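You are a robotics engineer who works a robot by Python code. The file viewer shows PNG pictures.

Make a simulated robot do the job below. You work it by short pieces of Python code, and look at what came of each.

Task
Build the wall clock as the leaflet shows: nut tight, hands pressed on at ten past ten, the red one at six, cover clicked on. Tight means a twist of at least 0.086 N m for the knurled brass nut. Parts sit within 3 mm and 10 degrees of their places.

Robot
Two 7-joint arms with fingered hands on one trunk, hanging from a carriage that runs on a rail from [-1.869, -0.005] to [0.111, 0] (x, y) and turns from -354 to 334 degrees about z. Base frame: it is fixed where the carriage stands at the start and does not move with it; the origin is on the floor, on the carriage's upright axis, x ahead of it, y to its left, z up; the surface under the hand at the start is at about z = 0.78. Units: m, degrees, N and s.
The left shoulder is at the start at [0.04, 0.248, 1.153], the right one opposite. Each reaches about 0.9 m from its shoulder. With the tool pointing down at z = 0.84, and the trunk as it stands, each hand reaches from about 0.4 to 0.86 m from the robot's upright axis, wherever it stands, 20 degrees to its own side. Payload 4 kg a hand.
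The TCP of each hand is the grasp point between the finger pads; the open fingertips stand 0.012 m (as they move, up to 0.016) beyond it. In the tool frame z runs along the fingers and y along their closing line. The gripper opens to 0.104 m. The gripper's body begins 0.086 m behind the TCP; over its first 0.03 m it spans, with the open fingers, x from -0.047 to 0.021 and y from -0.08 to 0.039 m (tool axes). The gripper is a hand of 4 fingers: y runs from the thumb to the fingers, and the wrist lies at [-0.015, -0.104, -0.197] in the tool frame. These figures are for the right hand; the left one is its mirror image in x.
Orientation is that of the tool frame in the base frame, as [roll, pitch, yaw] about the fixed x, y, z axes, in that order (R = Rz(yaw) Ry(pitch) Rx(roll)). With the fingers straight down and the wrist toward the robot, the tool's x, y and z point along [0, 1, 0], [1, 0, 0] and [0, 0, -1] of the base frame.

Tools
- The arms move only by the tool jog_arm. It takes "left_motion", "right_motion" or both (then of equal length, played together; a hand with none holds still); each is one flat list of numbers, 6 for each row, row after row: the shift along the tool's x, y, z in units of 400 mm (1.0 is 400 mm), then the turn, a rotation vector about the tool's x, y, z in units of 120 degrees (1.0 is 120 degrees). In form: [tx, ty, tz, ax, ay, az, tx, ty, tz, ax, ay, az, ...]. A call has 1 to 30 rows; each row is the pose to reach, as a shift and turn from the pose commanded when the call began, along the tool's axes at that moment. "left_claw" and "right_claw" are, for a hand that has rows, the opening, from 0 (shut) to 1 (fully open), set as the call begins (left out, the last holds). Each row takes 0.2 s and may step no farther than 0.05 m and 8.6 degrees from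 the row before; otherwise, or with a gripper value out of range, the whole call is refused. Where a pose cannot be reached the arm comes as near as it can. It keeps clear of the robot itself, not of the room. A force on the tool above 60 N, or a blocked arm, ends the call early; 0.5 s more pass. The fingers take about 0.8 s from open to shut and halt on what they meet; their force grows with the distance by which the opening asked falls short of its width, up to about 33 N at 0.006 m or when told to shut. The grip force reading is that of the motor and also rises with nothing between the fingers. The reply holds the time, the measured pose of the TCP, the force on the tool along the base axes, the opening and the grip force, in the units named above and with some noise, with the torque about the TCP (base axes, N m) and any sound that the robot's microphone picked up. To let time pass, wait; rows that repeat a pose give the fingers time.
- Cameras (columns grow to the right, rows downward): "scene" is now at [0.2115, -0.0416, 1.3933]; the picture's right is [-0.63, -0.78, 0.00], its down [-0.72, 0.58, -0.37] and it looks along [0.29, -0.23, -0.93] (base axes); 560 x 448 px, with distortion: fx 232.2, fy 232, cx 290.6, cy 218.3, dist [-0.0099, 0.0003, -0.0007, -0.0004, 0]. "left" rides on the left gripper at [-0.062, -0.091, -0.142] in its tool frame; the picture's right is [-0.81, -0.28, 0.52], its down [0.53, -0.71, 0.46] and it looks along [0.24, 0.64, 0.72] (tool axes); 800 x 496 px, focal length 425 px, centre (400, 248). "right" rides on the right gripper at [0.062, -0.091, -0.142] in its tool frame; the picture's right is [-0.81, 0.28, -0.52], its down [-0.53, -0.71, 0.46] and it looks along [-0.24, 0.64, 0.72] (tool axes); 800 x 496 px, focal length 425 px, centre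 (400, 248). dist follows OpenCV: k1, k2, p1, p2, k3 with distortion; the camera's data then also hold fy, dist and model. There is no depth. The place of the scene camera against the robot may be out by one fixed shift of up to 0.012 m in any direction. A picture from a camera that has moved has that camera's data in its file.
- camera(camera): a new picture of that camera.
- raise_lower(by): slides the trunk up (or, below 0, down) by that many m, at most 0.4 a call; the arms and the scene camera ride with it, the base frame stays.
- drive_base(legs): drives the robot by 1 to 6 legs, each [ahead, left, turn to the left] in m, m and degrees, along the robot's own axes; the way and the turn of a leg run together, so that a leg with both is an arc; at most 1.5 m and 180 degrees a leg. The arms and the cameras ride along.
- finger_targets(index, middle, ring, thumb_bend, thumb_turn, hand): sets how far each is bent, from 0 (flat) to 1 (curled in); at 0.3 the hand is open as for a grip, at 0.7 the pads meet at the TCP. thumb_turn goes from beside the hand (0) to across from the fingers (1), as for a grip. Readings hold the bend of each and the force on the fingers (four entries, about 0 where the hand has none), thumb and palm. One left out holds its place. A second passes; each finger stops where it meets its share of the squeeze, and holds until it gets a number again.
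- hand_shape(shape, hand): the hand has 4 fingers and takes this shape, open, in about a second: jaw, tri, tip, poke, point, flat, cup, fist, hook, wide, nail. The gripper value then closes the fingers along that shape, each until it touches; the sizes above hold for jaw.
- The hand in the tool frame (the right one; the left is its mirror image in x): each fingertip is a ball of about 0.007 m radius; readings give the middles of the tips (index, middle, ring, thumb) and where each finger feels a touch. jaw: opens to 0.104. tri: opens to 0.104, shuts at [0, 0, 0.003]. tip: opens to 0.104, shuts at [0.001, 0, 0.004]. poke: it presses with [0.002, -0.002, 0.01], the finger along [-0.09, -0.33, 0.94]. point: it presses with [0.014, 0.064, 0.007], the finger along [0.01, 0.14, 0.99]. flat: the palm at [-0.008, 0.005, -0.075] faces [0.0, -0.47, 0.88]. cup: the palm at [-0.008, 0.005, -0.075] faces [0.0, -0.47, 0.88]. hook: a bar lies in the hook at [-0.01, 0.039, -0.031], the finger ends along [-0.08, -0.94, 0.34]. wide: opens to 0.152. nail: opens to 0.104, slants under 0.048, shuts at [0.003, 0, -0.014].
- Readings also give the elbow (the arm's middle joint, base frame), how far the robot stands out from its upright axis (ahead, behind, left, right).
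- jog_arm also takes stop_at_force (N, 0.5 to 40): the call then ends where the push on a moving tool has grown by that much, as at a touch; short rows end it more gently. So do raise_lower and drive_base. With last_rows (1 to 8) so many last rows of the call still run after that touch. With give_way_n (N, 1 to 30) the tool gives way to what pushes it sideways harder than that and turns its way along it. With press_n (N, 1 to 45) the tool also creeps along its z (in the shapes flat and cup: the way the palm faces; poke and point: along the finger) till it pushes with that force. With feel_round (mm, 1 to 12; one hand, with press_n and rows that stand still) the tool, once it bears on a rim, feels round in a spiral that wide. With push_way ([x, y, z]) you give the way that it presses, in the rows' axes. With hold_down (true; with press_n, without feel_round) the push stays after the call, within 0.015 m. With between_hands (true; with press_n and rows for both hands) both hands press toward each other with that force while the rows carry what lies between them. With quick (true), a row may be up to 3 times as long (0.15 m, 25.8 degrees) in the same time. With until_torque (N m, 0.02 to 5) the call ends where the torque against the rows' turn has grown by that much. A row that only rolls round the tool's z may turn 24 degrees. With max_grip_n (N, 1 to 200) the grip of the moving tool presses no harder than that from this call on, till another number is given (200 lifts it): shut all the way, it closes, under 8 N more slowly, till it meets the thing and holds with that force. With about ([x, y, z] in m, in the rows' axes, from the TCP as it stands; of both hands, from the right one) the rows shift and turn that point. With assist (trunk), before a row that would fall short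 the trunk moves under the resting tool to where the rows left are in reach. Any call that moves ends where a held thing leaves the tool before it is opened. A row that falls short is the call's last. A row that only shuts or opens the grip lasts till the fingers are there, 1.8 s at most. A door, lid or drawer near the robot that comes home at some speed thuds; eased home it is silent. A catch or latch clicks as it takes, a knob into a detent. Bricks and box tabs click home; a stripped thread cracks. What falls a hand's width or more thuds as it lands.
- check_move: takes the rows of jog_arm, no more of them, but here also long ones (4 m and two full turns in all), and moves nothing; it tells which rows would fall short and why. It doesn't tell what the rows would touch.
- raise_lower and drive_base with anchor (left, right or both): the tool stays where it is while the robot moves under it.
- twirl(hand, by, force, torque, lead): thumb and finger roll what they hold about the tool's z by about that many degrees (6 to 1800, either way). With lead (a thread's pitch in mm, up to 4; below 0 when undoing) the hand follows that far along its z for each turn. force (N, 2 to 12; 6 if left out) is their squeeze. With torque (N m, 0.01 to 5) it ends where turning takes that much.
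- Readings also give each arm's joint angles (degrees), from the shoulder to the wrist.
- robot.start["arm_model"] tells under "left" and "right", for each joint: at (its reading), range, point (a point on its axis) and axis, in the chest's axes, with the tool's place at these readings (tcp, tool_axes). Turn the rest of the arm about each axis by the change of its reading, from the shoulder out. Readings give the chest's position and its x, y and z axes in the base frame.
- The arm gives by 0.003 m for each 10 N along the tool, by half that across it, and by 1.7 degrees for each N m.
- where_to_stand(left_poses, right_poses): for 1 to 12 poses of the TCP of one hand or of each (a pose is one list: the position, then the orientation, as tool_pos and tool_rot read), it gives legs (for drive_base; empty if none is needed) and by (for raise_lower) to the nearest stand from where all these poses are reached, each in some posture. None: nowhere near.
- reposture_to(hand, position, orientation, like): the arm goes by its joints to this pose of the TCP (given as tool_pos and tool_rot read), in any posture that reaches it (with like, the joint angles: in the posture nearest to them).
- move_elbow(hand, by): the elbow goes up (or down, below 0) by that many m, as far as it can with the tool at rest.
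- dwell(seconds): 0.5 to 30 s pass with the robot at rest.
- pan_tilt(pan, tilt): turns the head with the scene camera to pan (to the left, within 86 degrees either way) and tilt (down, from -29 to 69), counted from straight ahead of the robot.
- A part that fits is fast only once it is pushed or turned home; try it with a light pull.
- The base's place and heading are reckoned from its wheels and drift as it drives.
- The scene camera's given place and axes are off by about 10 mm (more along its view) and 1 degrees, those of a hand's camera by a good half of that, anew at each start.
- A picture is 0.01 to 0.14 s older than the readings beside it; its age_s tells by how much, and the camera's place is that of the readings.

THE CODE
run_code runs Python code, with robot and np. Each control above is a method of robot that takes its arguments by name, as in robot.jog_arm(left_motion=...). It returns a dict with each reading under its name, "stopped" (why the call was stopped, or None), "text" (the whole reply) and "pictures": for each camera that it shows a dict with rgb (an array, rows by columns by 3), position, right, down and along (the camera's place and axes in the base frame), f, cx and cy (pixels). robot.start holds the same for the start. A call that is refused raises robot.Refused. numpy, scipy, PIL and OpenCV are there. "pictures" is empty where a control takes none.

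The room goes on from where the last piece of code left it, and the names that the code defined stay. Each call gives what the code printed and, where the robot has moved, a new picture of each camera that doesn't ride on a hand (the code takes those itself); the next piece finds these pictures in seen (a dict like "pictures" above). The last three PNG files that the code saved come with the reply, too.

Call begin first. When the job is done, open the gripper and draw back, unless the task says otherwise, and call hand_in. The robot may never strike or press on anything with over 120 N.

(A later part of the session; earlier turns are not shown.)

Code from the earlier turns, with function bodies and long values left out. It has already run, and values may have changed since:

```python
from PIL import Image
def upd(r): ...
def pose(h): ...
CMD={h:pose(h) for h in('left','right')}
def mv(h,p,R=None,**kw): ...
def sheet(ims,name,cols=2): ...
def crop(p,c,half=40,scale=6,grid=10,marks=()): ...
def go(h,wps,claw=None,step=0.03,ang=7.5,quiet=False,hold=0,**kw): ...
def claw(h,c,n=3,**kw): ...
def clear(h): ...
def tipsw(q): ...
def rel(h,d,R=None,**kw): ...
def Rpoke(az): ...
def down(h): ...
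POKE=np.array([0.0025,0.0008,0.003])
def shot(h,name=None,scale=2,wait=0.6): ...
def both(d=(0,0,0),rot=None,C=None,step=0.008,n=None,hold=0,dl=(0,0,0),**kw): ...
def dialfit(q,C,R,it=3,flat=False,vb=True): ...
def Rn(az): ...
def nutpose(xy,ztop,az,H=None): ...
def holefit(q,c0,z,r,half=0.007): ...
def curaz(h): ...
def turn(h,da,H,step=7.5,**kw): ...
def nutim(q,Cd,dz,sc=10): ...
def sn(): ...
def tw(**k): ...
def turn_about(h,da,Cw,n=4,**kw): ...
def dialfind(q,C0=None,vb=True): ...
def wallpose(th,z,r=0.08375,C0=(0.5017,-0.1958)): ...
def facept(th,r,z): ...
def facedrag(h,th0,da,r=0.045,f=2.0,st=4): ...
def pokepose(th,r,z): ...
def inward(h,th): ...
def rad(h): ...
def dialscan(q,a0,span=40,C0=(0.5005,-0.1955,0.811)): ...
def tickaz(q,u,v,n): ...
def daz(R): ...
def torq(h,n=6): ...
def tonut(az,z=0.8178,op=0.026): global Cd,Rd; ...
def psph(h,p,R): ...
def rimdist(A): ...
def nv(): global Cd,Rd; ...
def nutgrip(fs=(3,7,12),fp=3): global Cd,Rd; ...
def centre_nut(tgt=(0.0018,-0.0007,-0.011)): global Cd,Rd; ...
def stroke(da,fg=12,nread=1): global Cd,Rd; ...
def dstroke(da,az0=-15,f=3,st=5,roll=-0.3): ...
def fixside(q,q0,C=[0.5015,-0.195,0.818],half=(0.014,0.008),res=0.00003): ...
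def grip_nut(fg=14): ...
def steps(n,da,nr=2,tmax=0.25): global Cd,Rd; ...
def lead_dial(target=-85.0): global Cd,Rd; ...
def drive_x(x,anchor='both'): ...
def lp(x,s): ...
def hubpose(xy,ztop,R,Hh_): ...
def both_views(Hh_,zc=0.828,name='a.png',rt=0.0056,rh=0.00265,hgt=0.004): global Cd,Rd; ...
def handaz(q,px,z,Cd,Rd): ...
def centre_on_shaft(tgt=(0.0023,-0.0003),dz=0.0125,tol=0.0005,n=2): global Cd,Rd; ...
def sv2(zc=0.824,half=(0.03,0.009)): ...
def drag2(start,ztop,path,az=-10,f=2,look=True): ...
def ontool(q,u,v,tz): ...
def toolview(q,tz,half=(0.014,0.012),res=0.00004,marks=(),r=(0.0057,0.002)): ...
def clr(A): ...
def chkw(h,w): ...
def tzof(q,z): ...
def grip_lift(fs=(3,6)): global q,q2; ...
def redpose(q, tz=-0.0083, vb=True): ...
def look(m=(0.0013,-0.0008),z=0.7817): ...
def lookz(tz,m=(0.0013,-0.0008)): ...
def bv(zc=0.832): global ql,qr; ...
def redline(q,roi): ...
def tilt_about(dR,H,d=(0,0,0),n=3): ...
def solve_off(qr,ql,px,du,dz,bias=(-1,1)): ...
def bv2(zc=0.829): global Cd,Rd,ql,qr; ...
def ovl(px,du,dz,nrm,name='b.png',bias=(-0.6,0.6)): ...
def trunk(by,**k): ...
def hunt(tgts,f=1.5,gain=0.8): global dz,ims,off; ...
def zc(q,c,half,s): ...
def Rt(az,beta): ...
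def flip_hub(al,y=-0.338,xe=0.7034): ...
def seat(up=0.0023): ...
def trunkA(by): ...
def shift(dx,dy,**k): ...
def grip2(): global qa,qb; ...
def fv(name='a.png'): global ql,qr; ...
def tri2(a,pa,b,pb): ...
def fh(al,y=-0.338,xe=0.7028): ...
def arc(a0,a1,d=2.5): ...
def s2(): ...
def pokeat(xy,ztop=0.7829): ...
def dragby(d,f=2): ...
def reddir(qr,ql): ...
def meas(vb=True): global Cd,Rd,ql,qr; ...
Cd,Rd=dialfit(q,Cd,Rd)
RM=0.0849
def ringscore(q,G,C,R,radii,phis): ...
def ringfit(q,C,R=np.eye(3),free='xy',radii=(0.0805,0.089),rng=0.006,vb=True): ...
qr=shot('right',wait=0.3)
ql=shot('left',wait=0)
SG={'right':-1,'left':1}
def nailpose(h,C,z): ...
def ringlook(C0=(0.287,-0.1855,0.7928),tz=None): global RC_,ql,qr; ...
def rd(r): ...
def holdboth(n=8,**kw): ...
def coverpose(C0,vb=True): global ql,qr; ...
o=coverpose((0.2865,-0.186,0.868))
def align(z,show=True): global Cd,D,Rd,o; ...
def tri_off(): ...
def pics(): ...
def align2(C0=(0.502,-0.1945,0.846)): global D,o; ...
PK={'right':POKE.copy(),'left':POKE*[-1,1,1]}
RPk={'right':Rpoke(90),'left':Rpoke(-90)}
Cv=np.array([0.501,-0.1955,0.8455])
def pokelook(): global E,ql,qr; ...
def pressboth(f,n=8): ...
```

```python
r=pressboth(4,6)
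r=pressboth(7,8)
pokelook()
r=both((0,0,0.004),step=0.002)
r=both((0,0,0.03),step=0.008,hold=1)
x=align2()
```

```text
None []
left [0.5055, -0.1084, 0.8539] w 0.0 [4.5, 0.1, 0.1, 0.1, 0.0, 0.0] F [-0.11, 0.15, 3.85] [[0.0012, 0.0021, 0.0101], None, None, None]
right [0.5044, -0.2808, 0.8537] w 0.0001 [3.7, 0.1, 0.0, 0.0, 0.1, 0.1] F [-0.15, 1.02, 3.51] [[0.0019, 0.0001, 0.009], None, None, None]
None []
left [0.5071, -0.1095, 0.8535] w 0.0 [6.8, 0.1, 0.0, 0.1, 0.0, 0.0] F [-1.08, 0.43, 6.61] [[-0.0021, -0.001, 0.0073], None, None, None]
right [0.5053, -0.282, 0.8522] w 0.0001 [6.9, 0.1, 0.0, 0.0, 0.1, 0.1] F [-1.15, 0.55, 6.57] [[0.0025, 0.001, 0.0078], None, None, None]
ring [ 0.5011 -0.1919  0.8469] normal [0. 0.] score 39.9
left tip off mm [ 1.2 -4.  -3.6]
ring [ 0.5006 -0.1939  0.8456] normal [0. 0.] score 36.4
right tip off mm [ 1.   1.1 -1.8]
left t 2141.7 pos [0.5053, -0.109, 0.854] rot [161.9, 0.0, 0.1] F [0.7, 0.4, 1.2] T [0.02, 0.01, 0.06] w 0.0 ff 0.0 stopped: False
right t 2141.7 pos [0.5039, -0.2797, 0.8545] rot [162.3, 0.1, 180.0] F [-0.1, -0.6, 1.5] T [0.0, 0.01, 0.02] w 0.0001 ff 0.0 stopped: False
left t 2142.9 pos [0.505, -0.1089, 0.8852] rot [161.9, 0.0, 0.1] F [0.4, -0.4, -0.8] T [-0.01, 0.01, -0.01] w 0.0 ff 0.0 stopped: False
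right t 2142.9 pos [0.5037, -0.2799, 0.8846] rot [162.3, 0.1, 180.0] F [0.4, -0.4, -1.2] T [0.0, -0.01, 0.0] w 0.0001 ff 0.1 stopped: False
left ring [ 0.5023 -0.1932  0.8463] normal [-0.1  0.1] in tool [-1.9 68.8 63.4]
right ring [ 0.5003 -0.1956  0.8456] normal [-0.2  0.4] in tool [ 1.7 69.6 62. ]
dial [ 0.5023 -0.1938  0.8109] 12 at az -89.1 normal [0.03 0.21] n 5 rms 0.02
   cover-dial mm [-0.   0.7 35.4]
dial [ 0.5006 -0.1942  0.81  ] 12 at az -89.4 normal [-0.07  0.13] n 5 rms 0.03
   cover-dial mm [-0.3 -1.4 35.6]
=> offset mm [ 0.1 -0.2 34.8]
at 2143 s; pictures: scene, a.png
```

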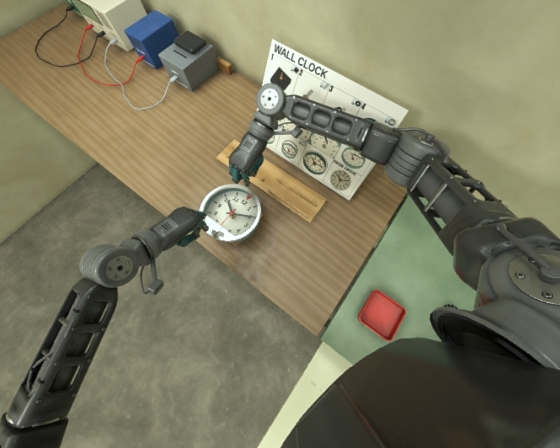

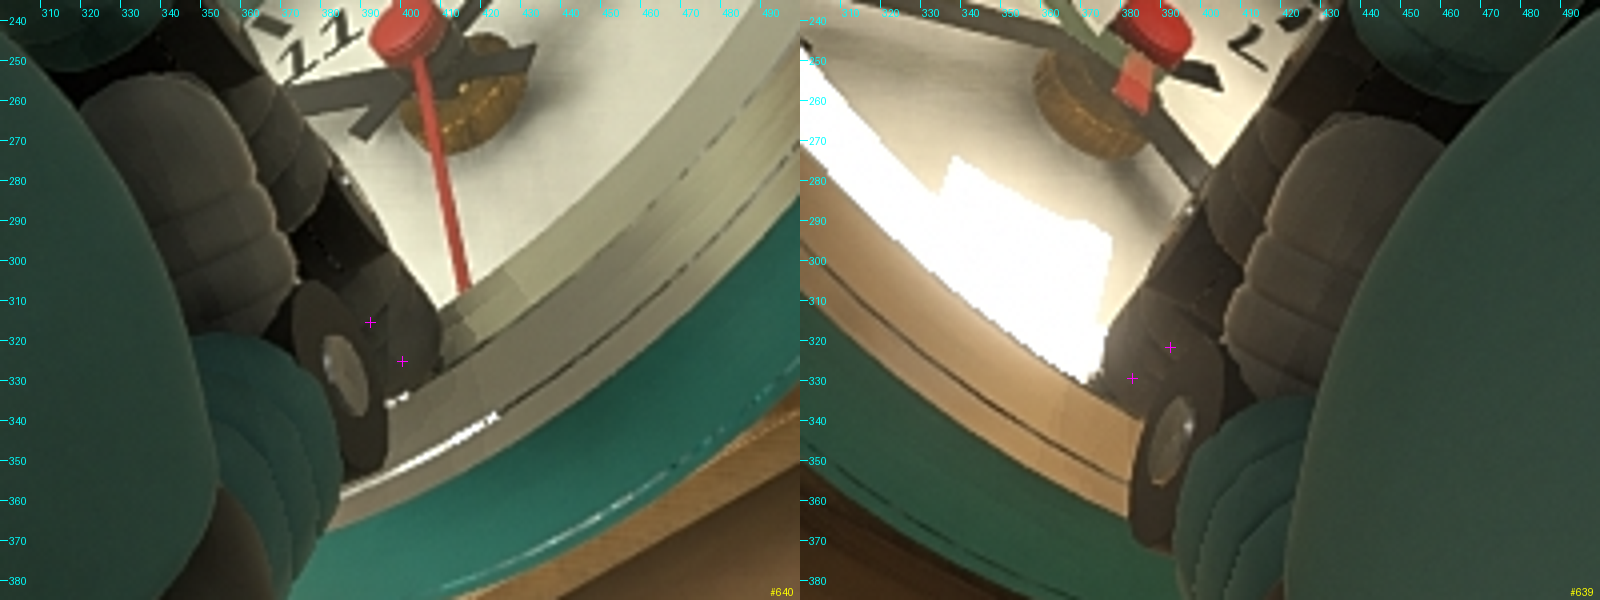

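```python
r = both((0,0,0.08),step=0.02)
print(pose('left')); print(pose('right'))
```

```text
left t 2144.7 pos [0.5067, -0.1087, 0.9643] rot [161.9, 0.0, 0.0] F [0.8, 0.7, -0.3] T [-0.01, 0.02, 0.01] w 0.0 ff 0.0 stopped: False
right t 2144.7 pos [0.5043, -0.2795, 0.9637] rot [162.3, 0.1, 180.0] F [-0.7, 0.8, 0.5] T [-0.03, 0.0, 0.02] w 0.0001 ff 0.0 stopped: False
(array([ 0.5067, -0.1087,  0.9643]), array([[ 1.    ,  0.    ,  0.    ],
       [ 0.    , -0.9505, -0.3107],
       [ 0.    ,  0.3107, -0.9505]]))
(array([ 0.5043, -0.2795,  0.9637]), array([[-1.    , -0.0005,  0.0017],
       [ 0.    ,  0.9527,  0.304 ],
       [-0.0017,  0.304 , -0.9527]]))
at 2145 s; pictures: scene
```

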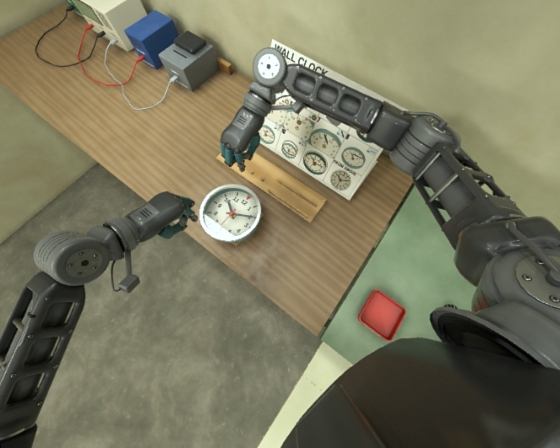

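```python
r=mv('left',np.array([0.50,0.06,0.99]),CMD['left'][1])
r=upd(robot.hand_shape(shape='jaw',hand='left')); CMD['left']=pose('left')
print(chkw('right',[(np.array([0.485,-0.255,0.96]),Rn(-45))]))
```

```text
left t 2146.5 pos [0.4982, 0.0606, 0.9882] rot [161.9, -0.1, 0.0] F [0.4, 0.3, -0.7] T [0.01, -0.01, 0.0] w 0.0 ff 0.0 stopped: None
every row is in reach
right fingertips at the last pose, as now bent (base frame): [[0.487, -0.252, 0.955], [0.475, -0.258, 1.005], [0.461, -0.266, 1.013], [0.486, -0.247, 0.999]]
None
at 2148 s; pictures: scene
```

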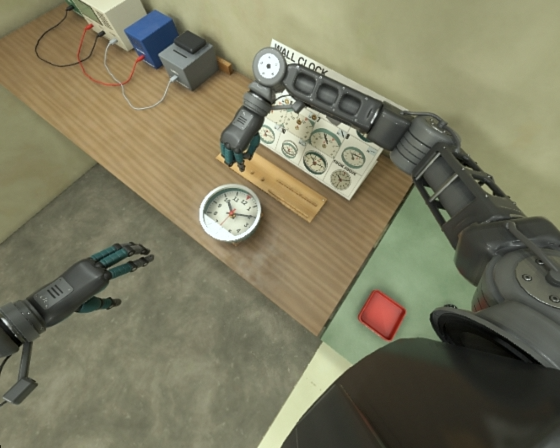

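```python
r=upd(robot.hand_shape(shape='jaw',hand='right')); CMD['right']=pose('right')
r=mv('right',np.array([0.485,-0.255,0.95]),Rn(-45))
r=mv('right',np.array([0.485,-0.255,0.915]),Rn(-45))
q=shot('right','final_top.png',scale=2)
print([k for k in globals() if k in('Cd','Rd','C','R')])
try:
    C1,R1=dialfit(q,Cd,Rd)
except Exception as e: print(e)
```

```text
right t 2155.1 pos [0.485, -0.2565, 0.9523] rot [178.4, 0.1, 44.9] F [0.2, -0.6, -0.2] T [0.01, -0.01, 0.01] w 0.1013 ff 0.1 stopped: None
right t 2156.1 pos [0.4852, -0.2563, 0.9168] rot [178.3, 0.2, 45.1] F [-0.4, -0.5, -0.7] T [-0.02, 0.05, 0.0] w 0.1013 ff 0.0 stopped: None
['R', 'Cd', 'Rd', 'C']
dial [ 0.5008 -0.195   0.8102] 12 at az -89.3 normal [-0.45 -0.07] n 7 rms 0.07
at 2157 s; pictures: scene, final_top.png
```

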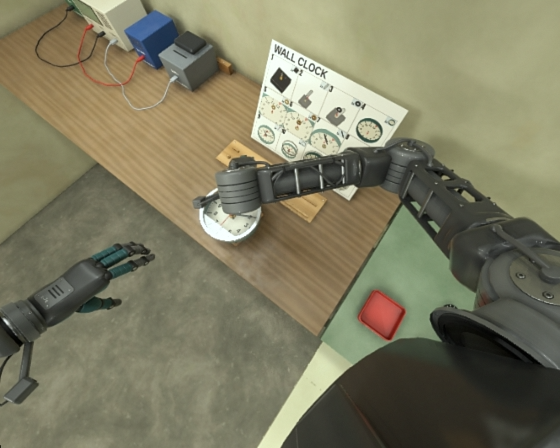

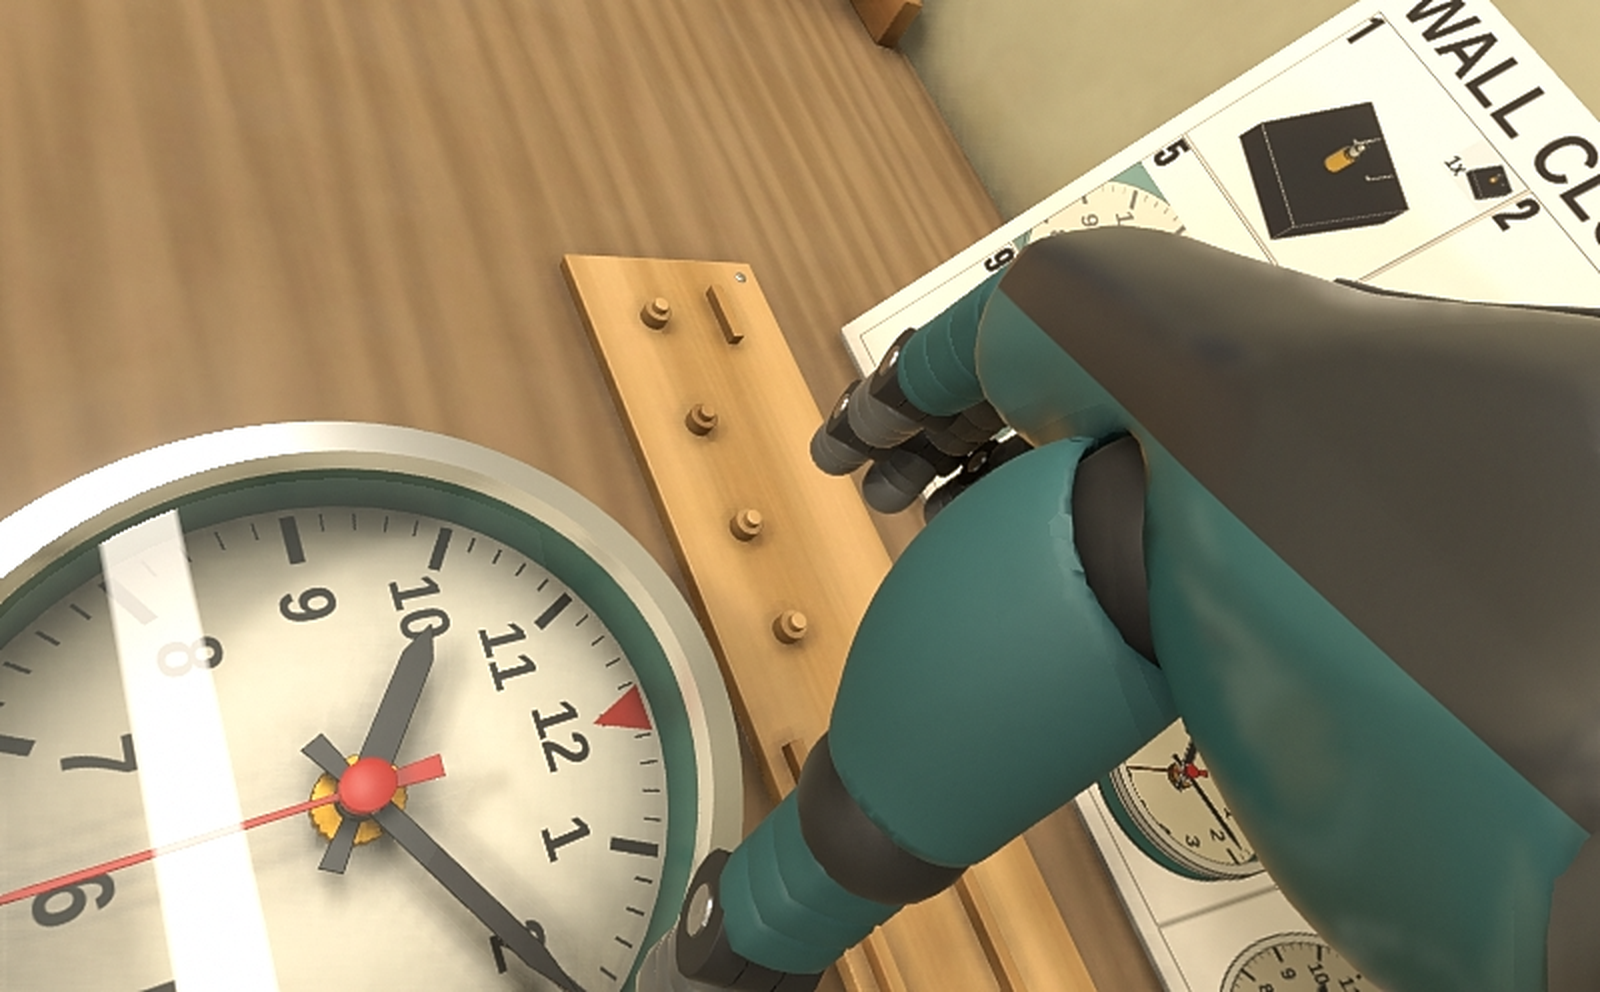

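```python
print('hour',handaz(q,(432/2,625/2),0.0092,C1,R1))
print('minute',handaz(q,(578/2,986/2),0.0135,C1,R1))
print('red',handaz(q,(1,899/2),0.0178,C1,R1))
r=rel('right',(0,0,0.09))
wp=[(np.array([0.33,-0.27,1.0]),Rn(-45))]
chkw('right',wp)
```

```text
hour (np.float64(-33.7), np.float64(304.4), np.float64(0.0458))
minute (np.float64(-150.8), np.float64(61.5), np.float64(0.069))
red (np.float64(89.8), np.float64(181.0), np.float64(0.0628))
right t 2160.3 pos [0.4853, -0.2568, 1.0051] rot [178.3, 0.0, 44.9] F [-0.1, 0.0, -0.2] T [0.02, -0.05, -0.02] w 0.1013 ff 0.1 stopped: None
right hand would fall short: row 1 (row 1: joint 4 at its end (1 is at the shoulder); short by 0.017 m and 0.0 degrees; the last pose is in reach with the trunk moved by 0.1 m; with assist the robot looks for a place from which the rows are in reach)
right fingertips at the last pose, as now bent (base frame): [[0.376, -0.309, 1.0], [0.364, -0.321, 0.999], [0.353, -0.333, 1.003], [0.288, -0.23, 0.998]]
at 2161 s; pictures: scene
```

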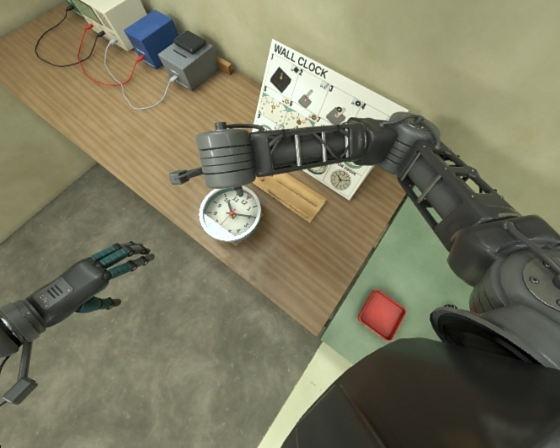

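```python
print(clear('right'))
wp=[(np.array([0.42,-0.24,1.02]),Rn(-45))]
chkw('right',wp)
r=go('right',wp,claw=1.0)
print(clear('right'))
r=claw('left',1.0,3)
r=upd(robot.dwell(seconds=2))
print(r['text'])
p=robot.camera(camera='scene')['pictures']['scene']
Image.fromarray(p['rgb']).resize((1400,1120),Image.LANCZOS).save('final_scene.png')
```

```text
right q [63.8, 34.4, -63.3, 116.8, 33.8, -114.6, 90.1] elbow [ 0.207 -0.469  1.093] leaflet dist 0.192 min z 1.093
None
every row is in reach
right fingertips at the last pose, as now bent (base frame): [[0.466, -0.28, 1.02], [0.454, -0.292, 1.019], [0.443, -0.303, 1.023], [0.378, -0.2, 1.018]]
right t 2163.9 pos [0.42, -0.2421, 1.0209] rot [178.4, -0.1, 45.0] F [0.6, -0.7, 0.8] T [0.0, 0.03, -0.04] w 0.1013 ff 0.2 stopped: None
right q [77.4, 41.0, -75.8, 129.5, 48.7, -115.4, 106.1] elbow [ 0.202 -0.497  1.154] leaflet dist 0.207 min z 1.154
None
t: 2166.9
left_tool_pos: [0.4971, 0.0609, 0.9876]
left_tool_rot: [161.9, -0.1, -0.1]
left_contact_force: [0.0, 0.0, 0.9]
left_mean force: [-0.04, 0.12, 0.17]
left_ft_torque: [0.0, -0.03, 0.0]
left_grip_width: 0.0975
left_finger_force: 0.1
left_shape: jaw
left_bend: [0.31, 0.3, 0.3, 0.34, 0.97]
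left_finger forces: [0.0, 0.0, 0.0, 0.0, 0.1, 0.0]
left_fingertips: [[-0.0055, 0.0564, 0.0027], [0.0108, 0.0595, 0.0043], [0.0282, 0.0603, 0.0001], [0.0001, -0.0589, 0.0022]]
left_joint angles: [46.7, 70.2, -51.2, 117.3, 113.7, -50.3, -46.9]
left_elbow: [0.2904, 0.491, 1.1263]
right_tool_pos: [0.4202, -0.2418, 1.0206]
right_tool_rot: [178.6, -0.1, 45.0]
right_contact_force: [-0.7, 0.3, 0.2]
right_mean force: [-0.02, 0.12, 0.07]
right_ft_torque: [-0.03, -0.01, 0.03]
right_grip_width: 0.1013
right_finger_force: 0.1
right_shape: jaw
right_bend: [0.31, 0.3, 0.3, 0.3, 0.97]
right_finger forces: [0.1, 0.1, 0.0, 0.0, 0.0, 0.0]
right_fingertips: [[0.0058, 0.0588, 0.0027], [-0.0111, 0.0584, 0.0043], [-0.0275, 0.0595, -0.0001], [-0.0001, -0.059, 0.0022]]
right_joint angles: [77.3, 40.9, -75.8, 129.3, 48.8, -115.4, 106.0]
right_elbow: [0.1999, -0.4964, 1.1519]
trunk travel left (down, up): [-0.329, 0.434]
robot x, y, heading: [0.0141, -0.0009, -13.9]
stands out: [0.515, 0.094, 0.623, 0.51]
chest position: [0.0161, 0.0009, 1.2042]
chest axes: [[0.971, -0.2391, 0.0], [0.2391, 0.971, 0.0], [0.0, 0.0, 1.0]]
head pan, tilt: [-39.0, 68.5]
at 2167 s; pictures: scene, final_scene.png
```

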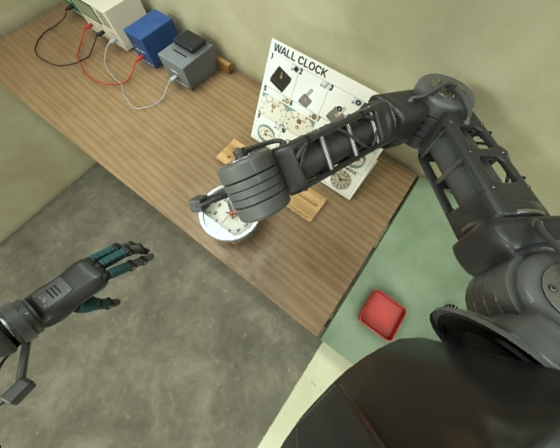

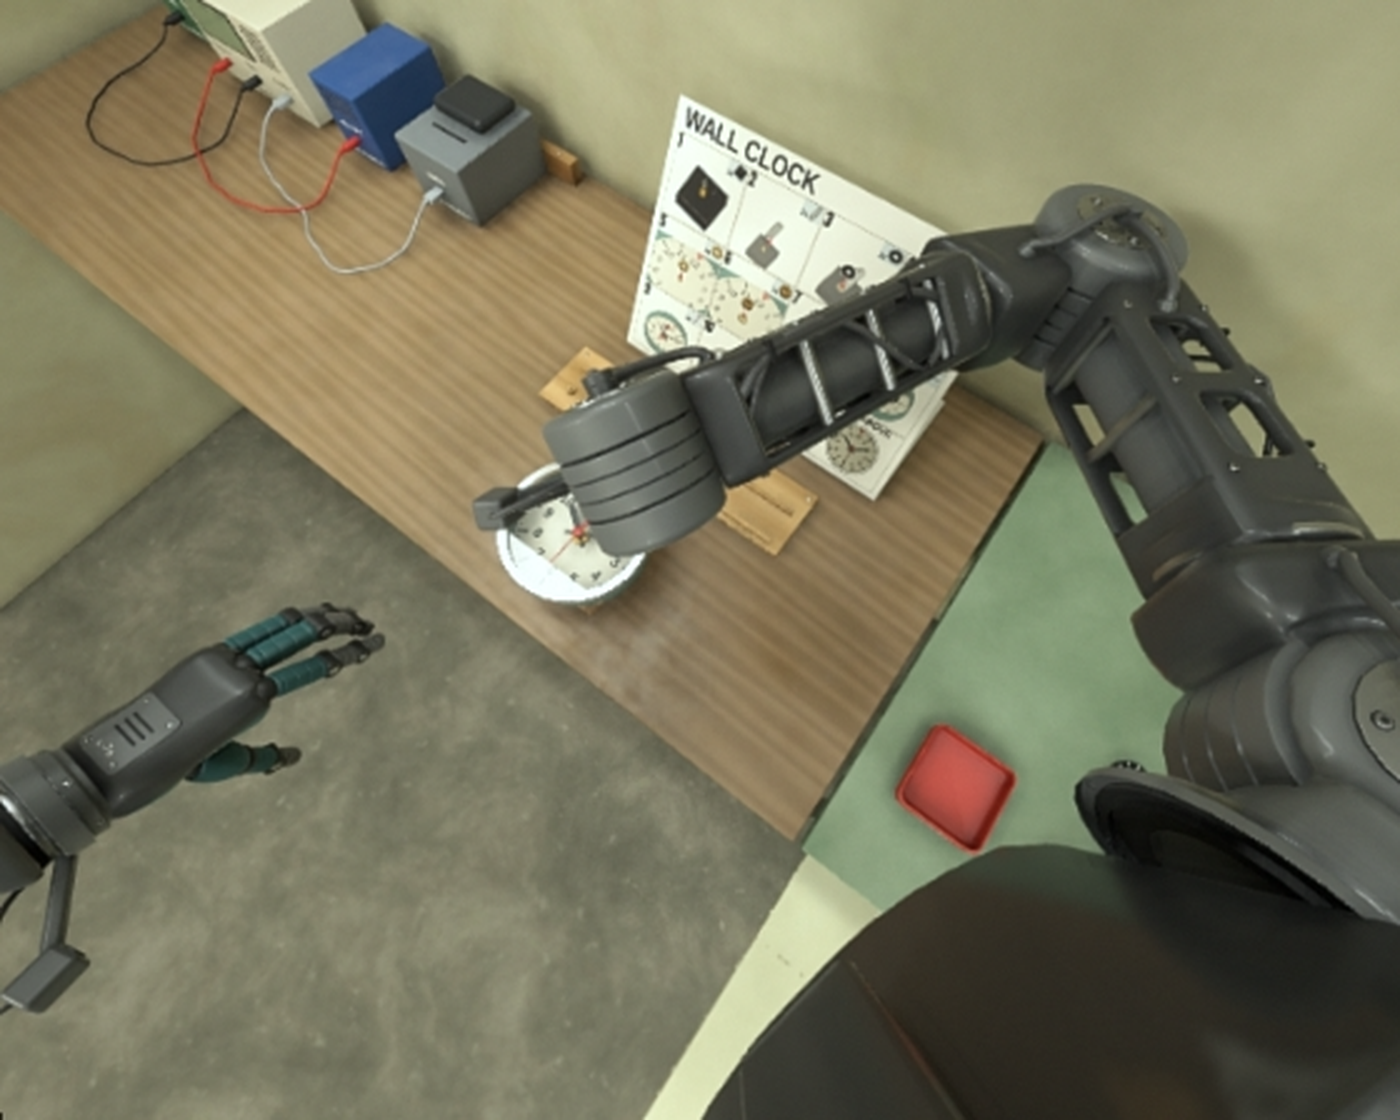

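Request:
hand_in()

```text
Handed in.
```

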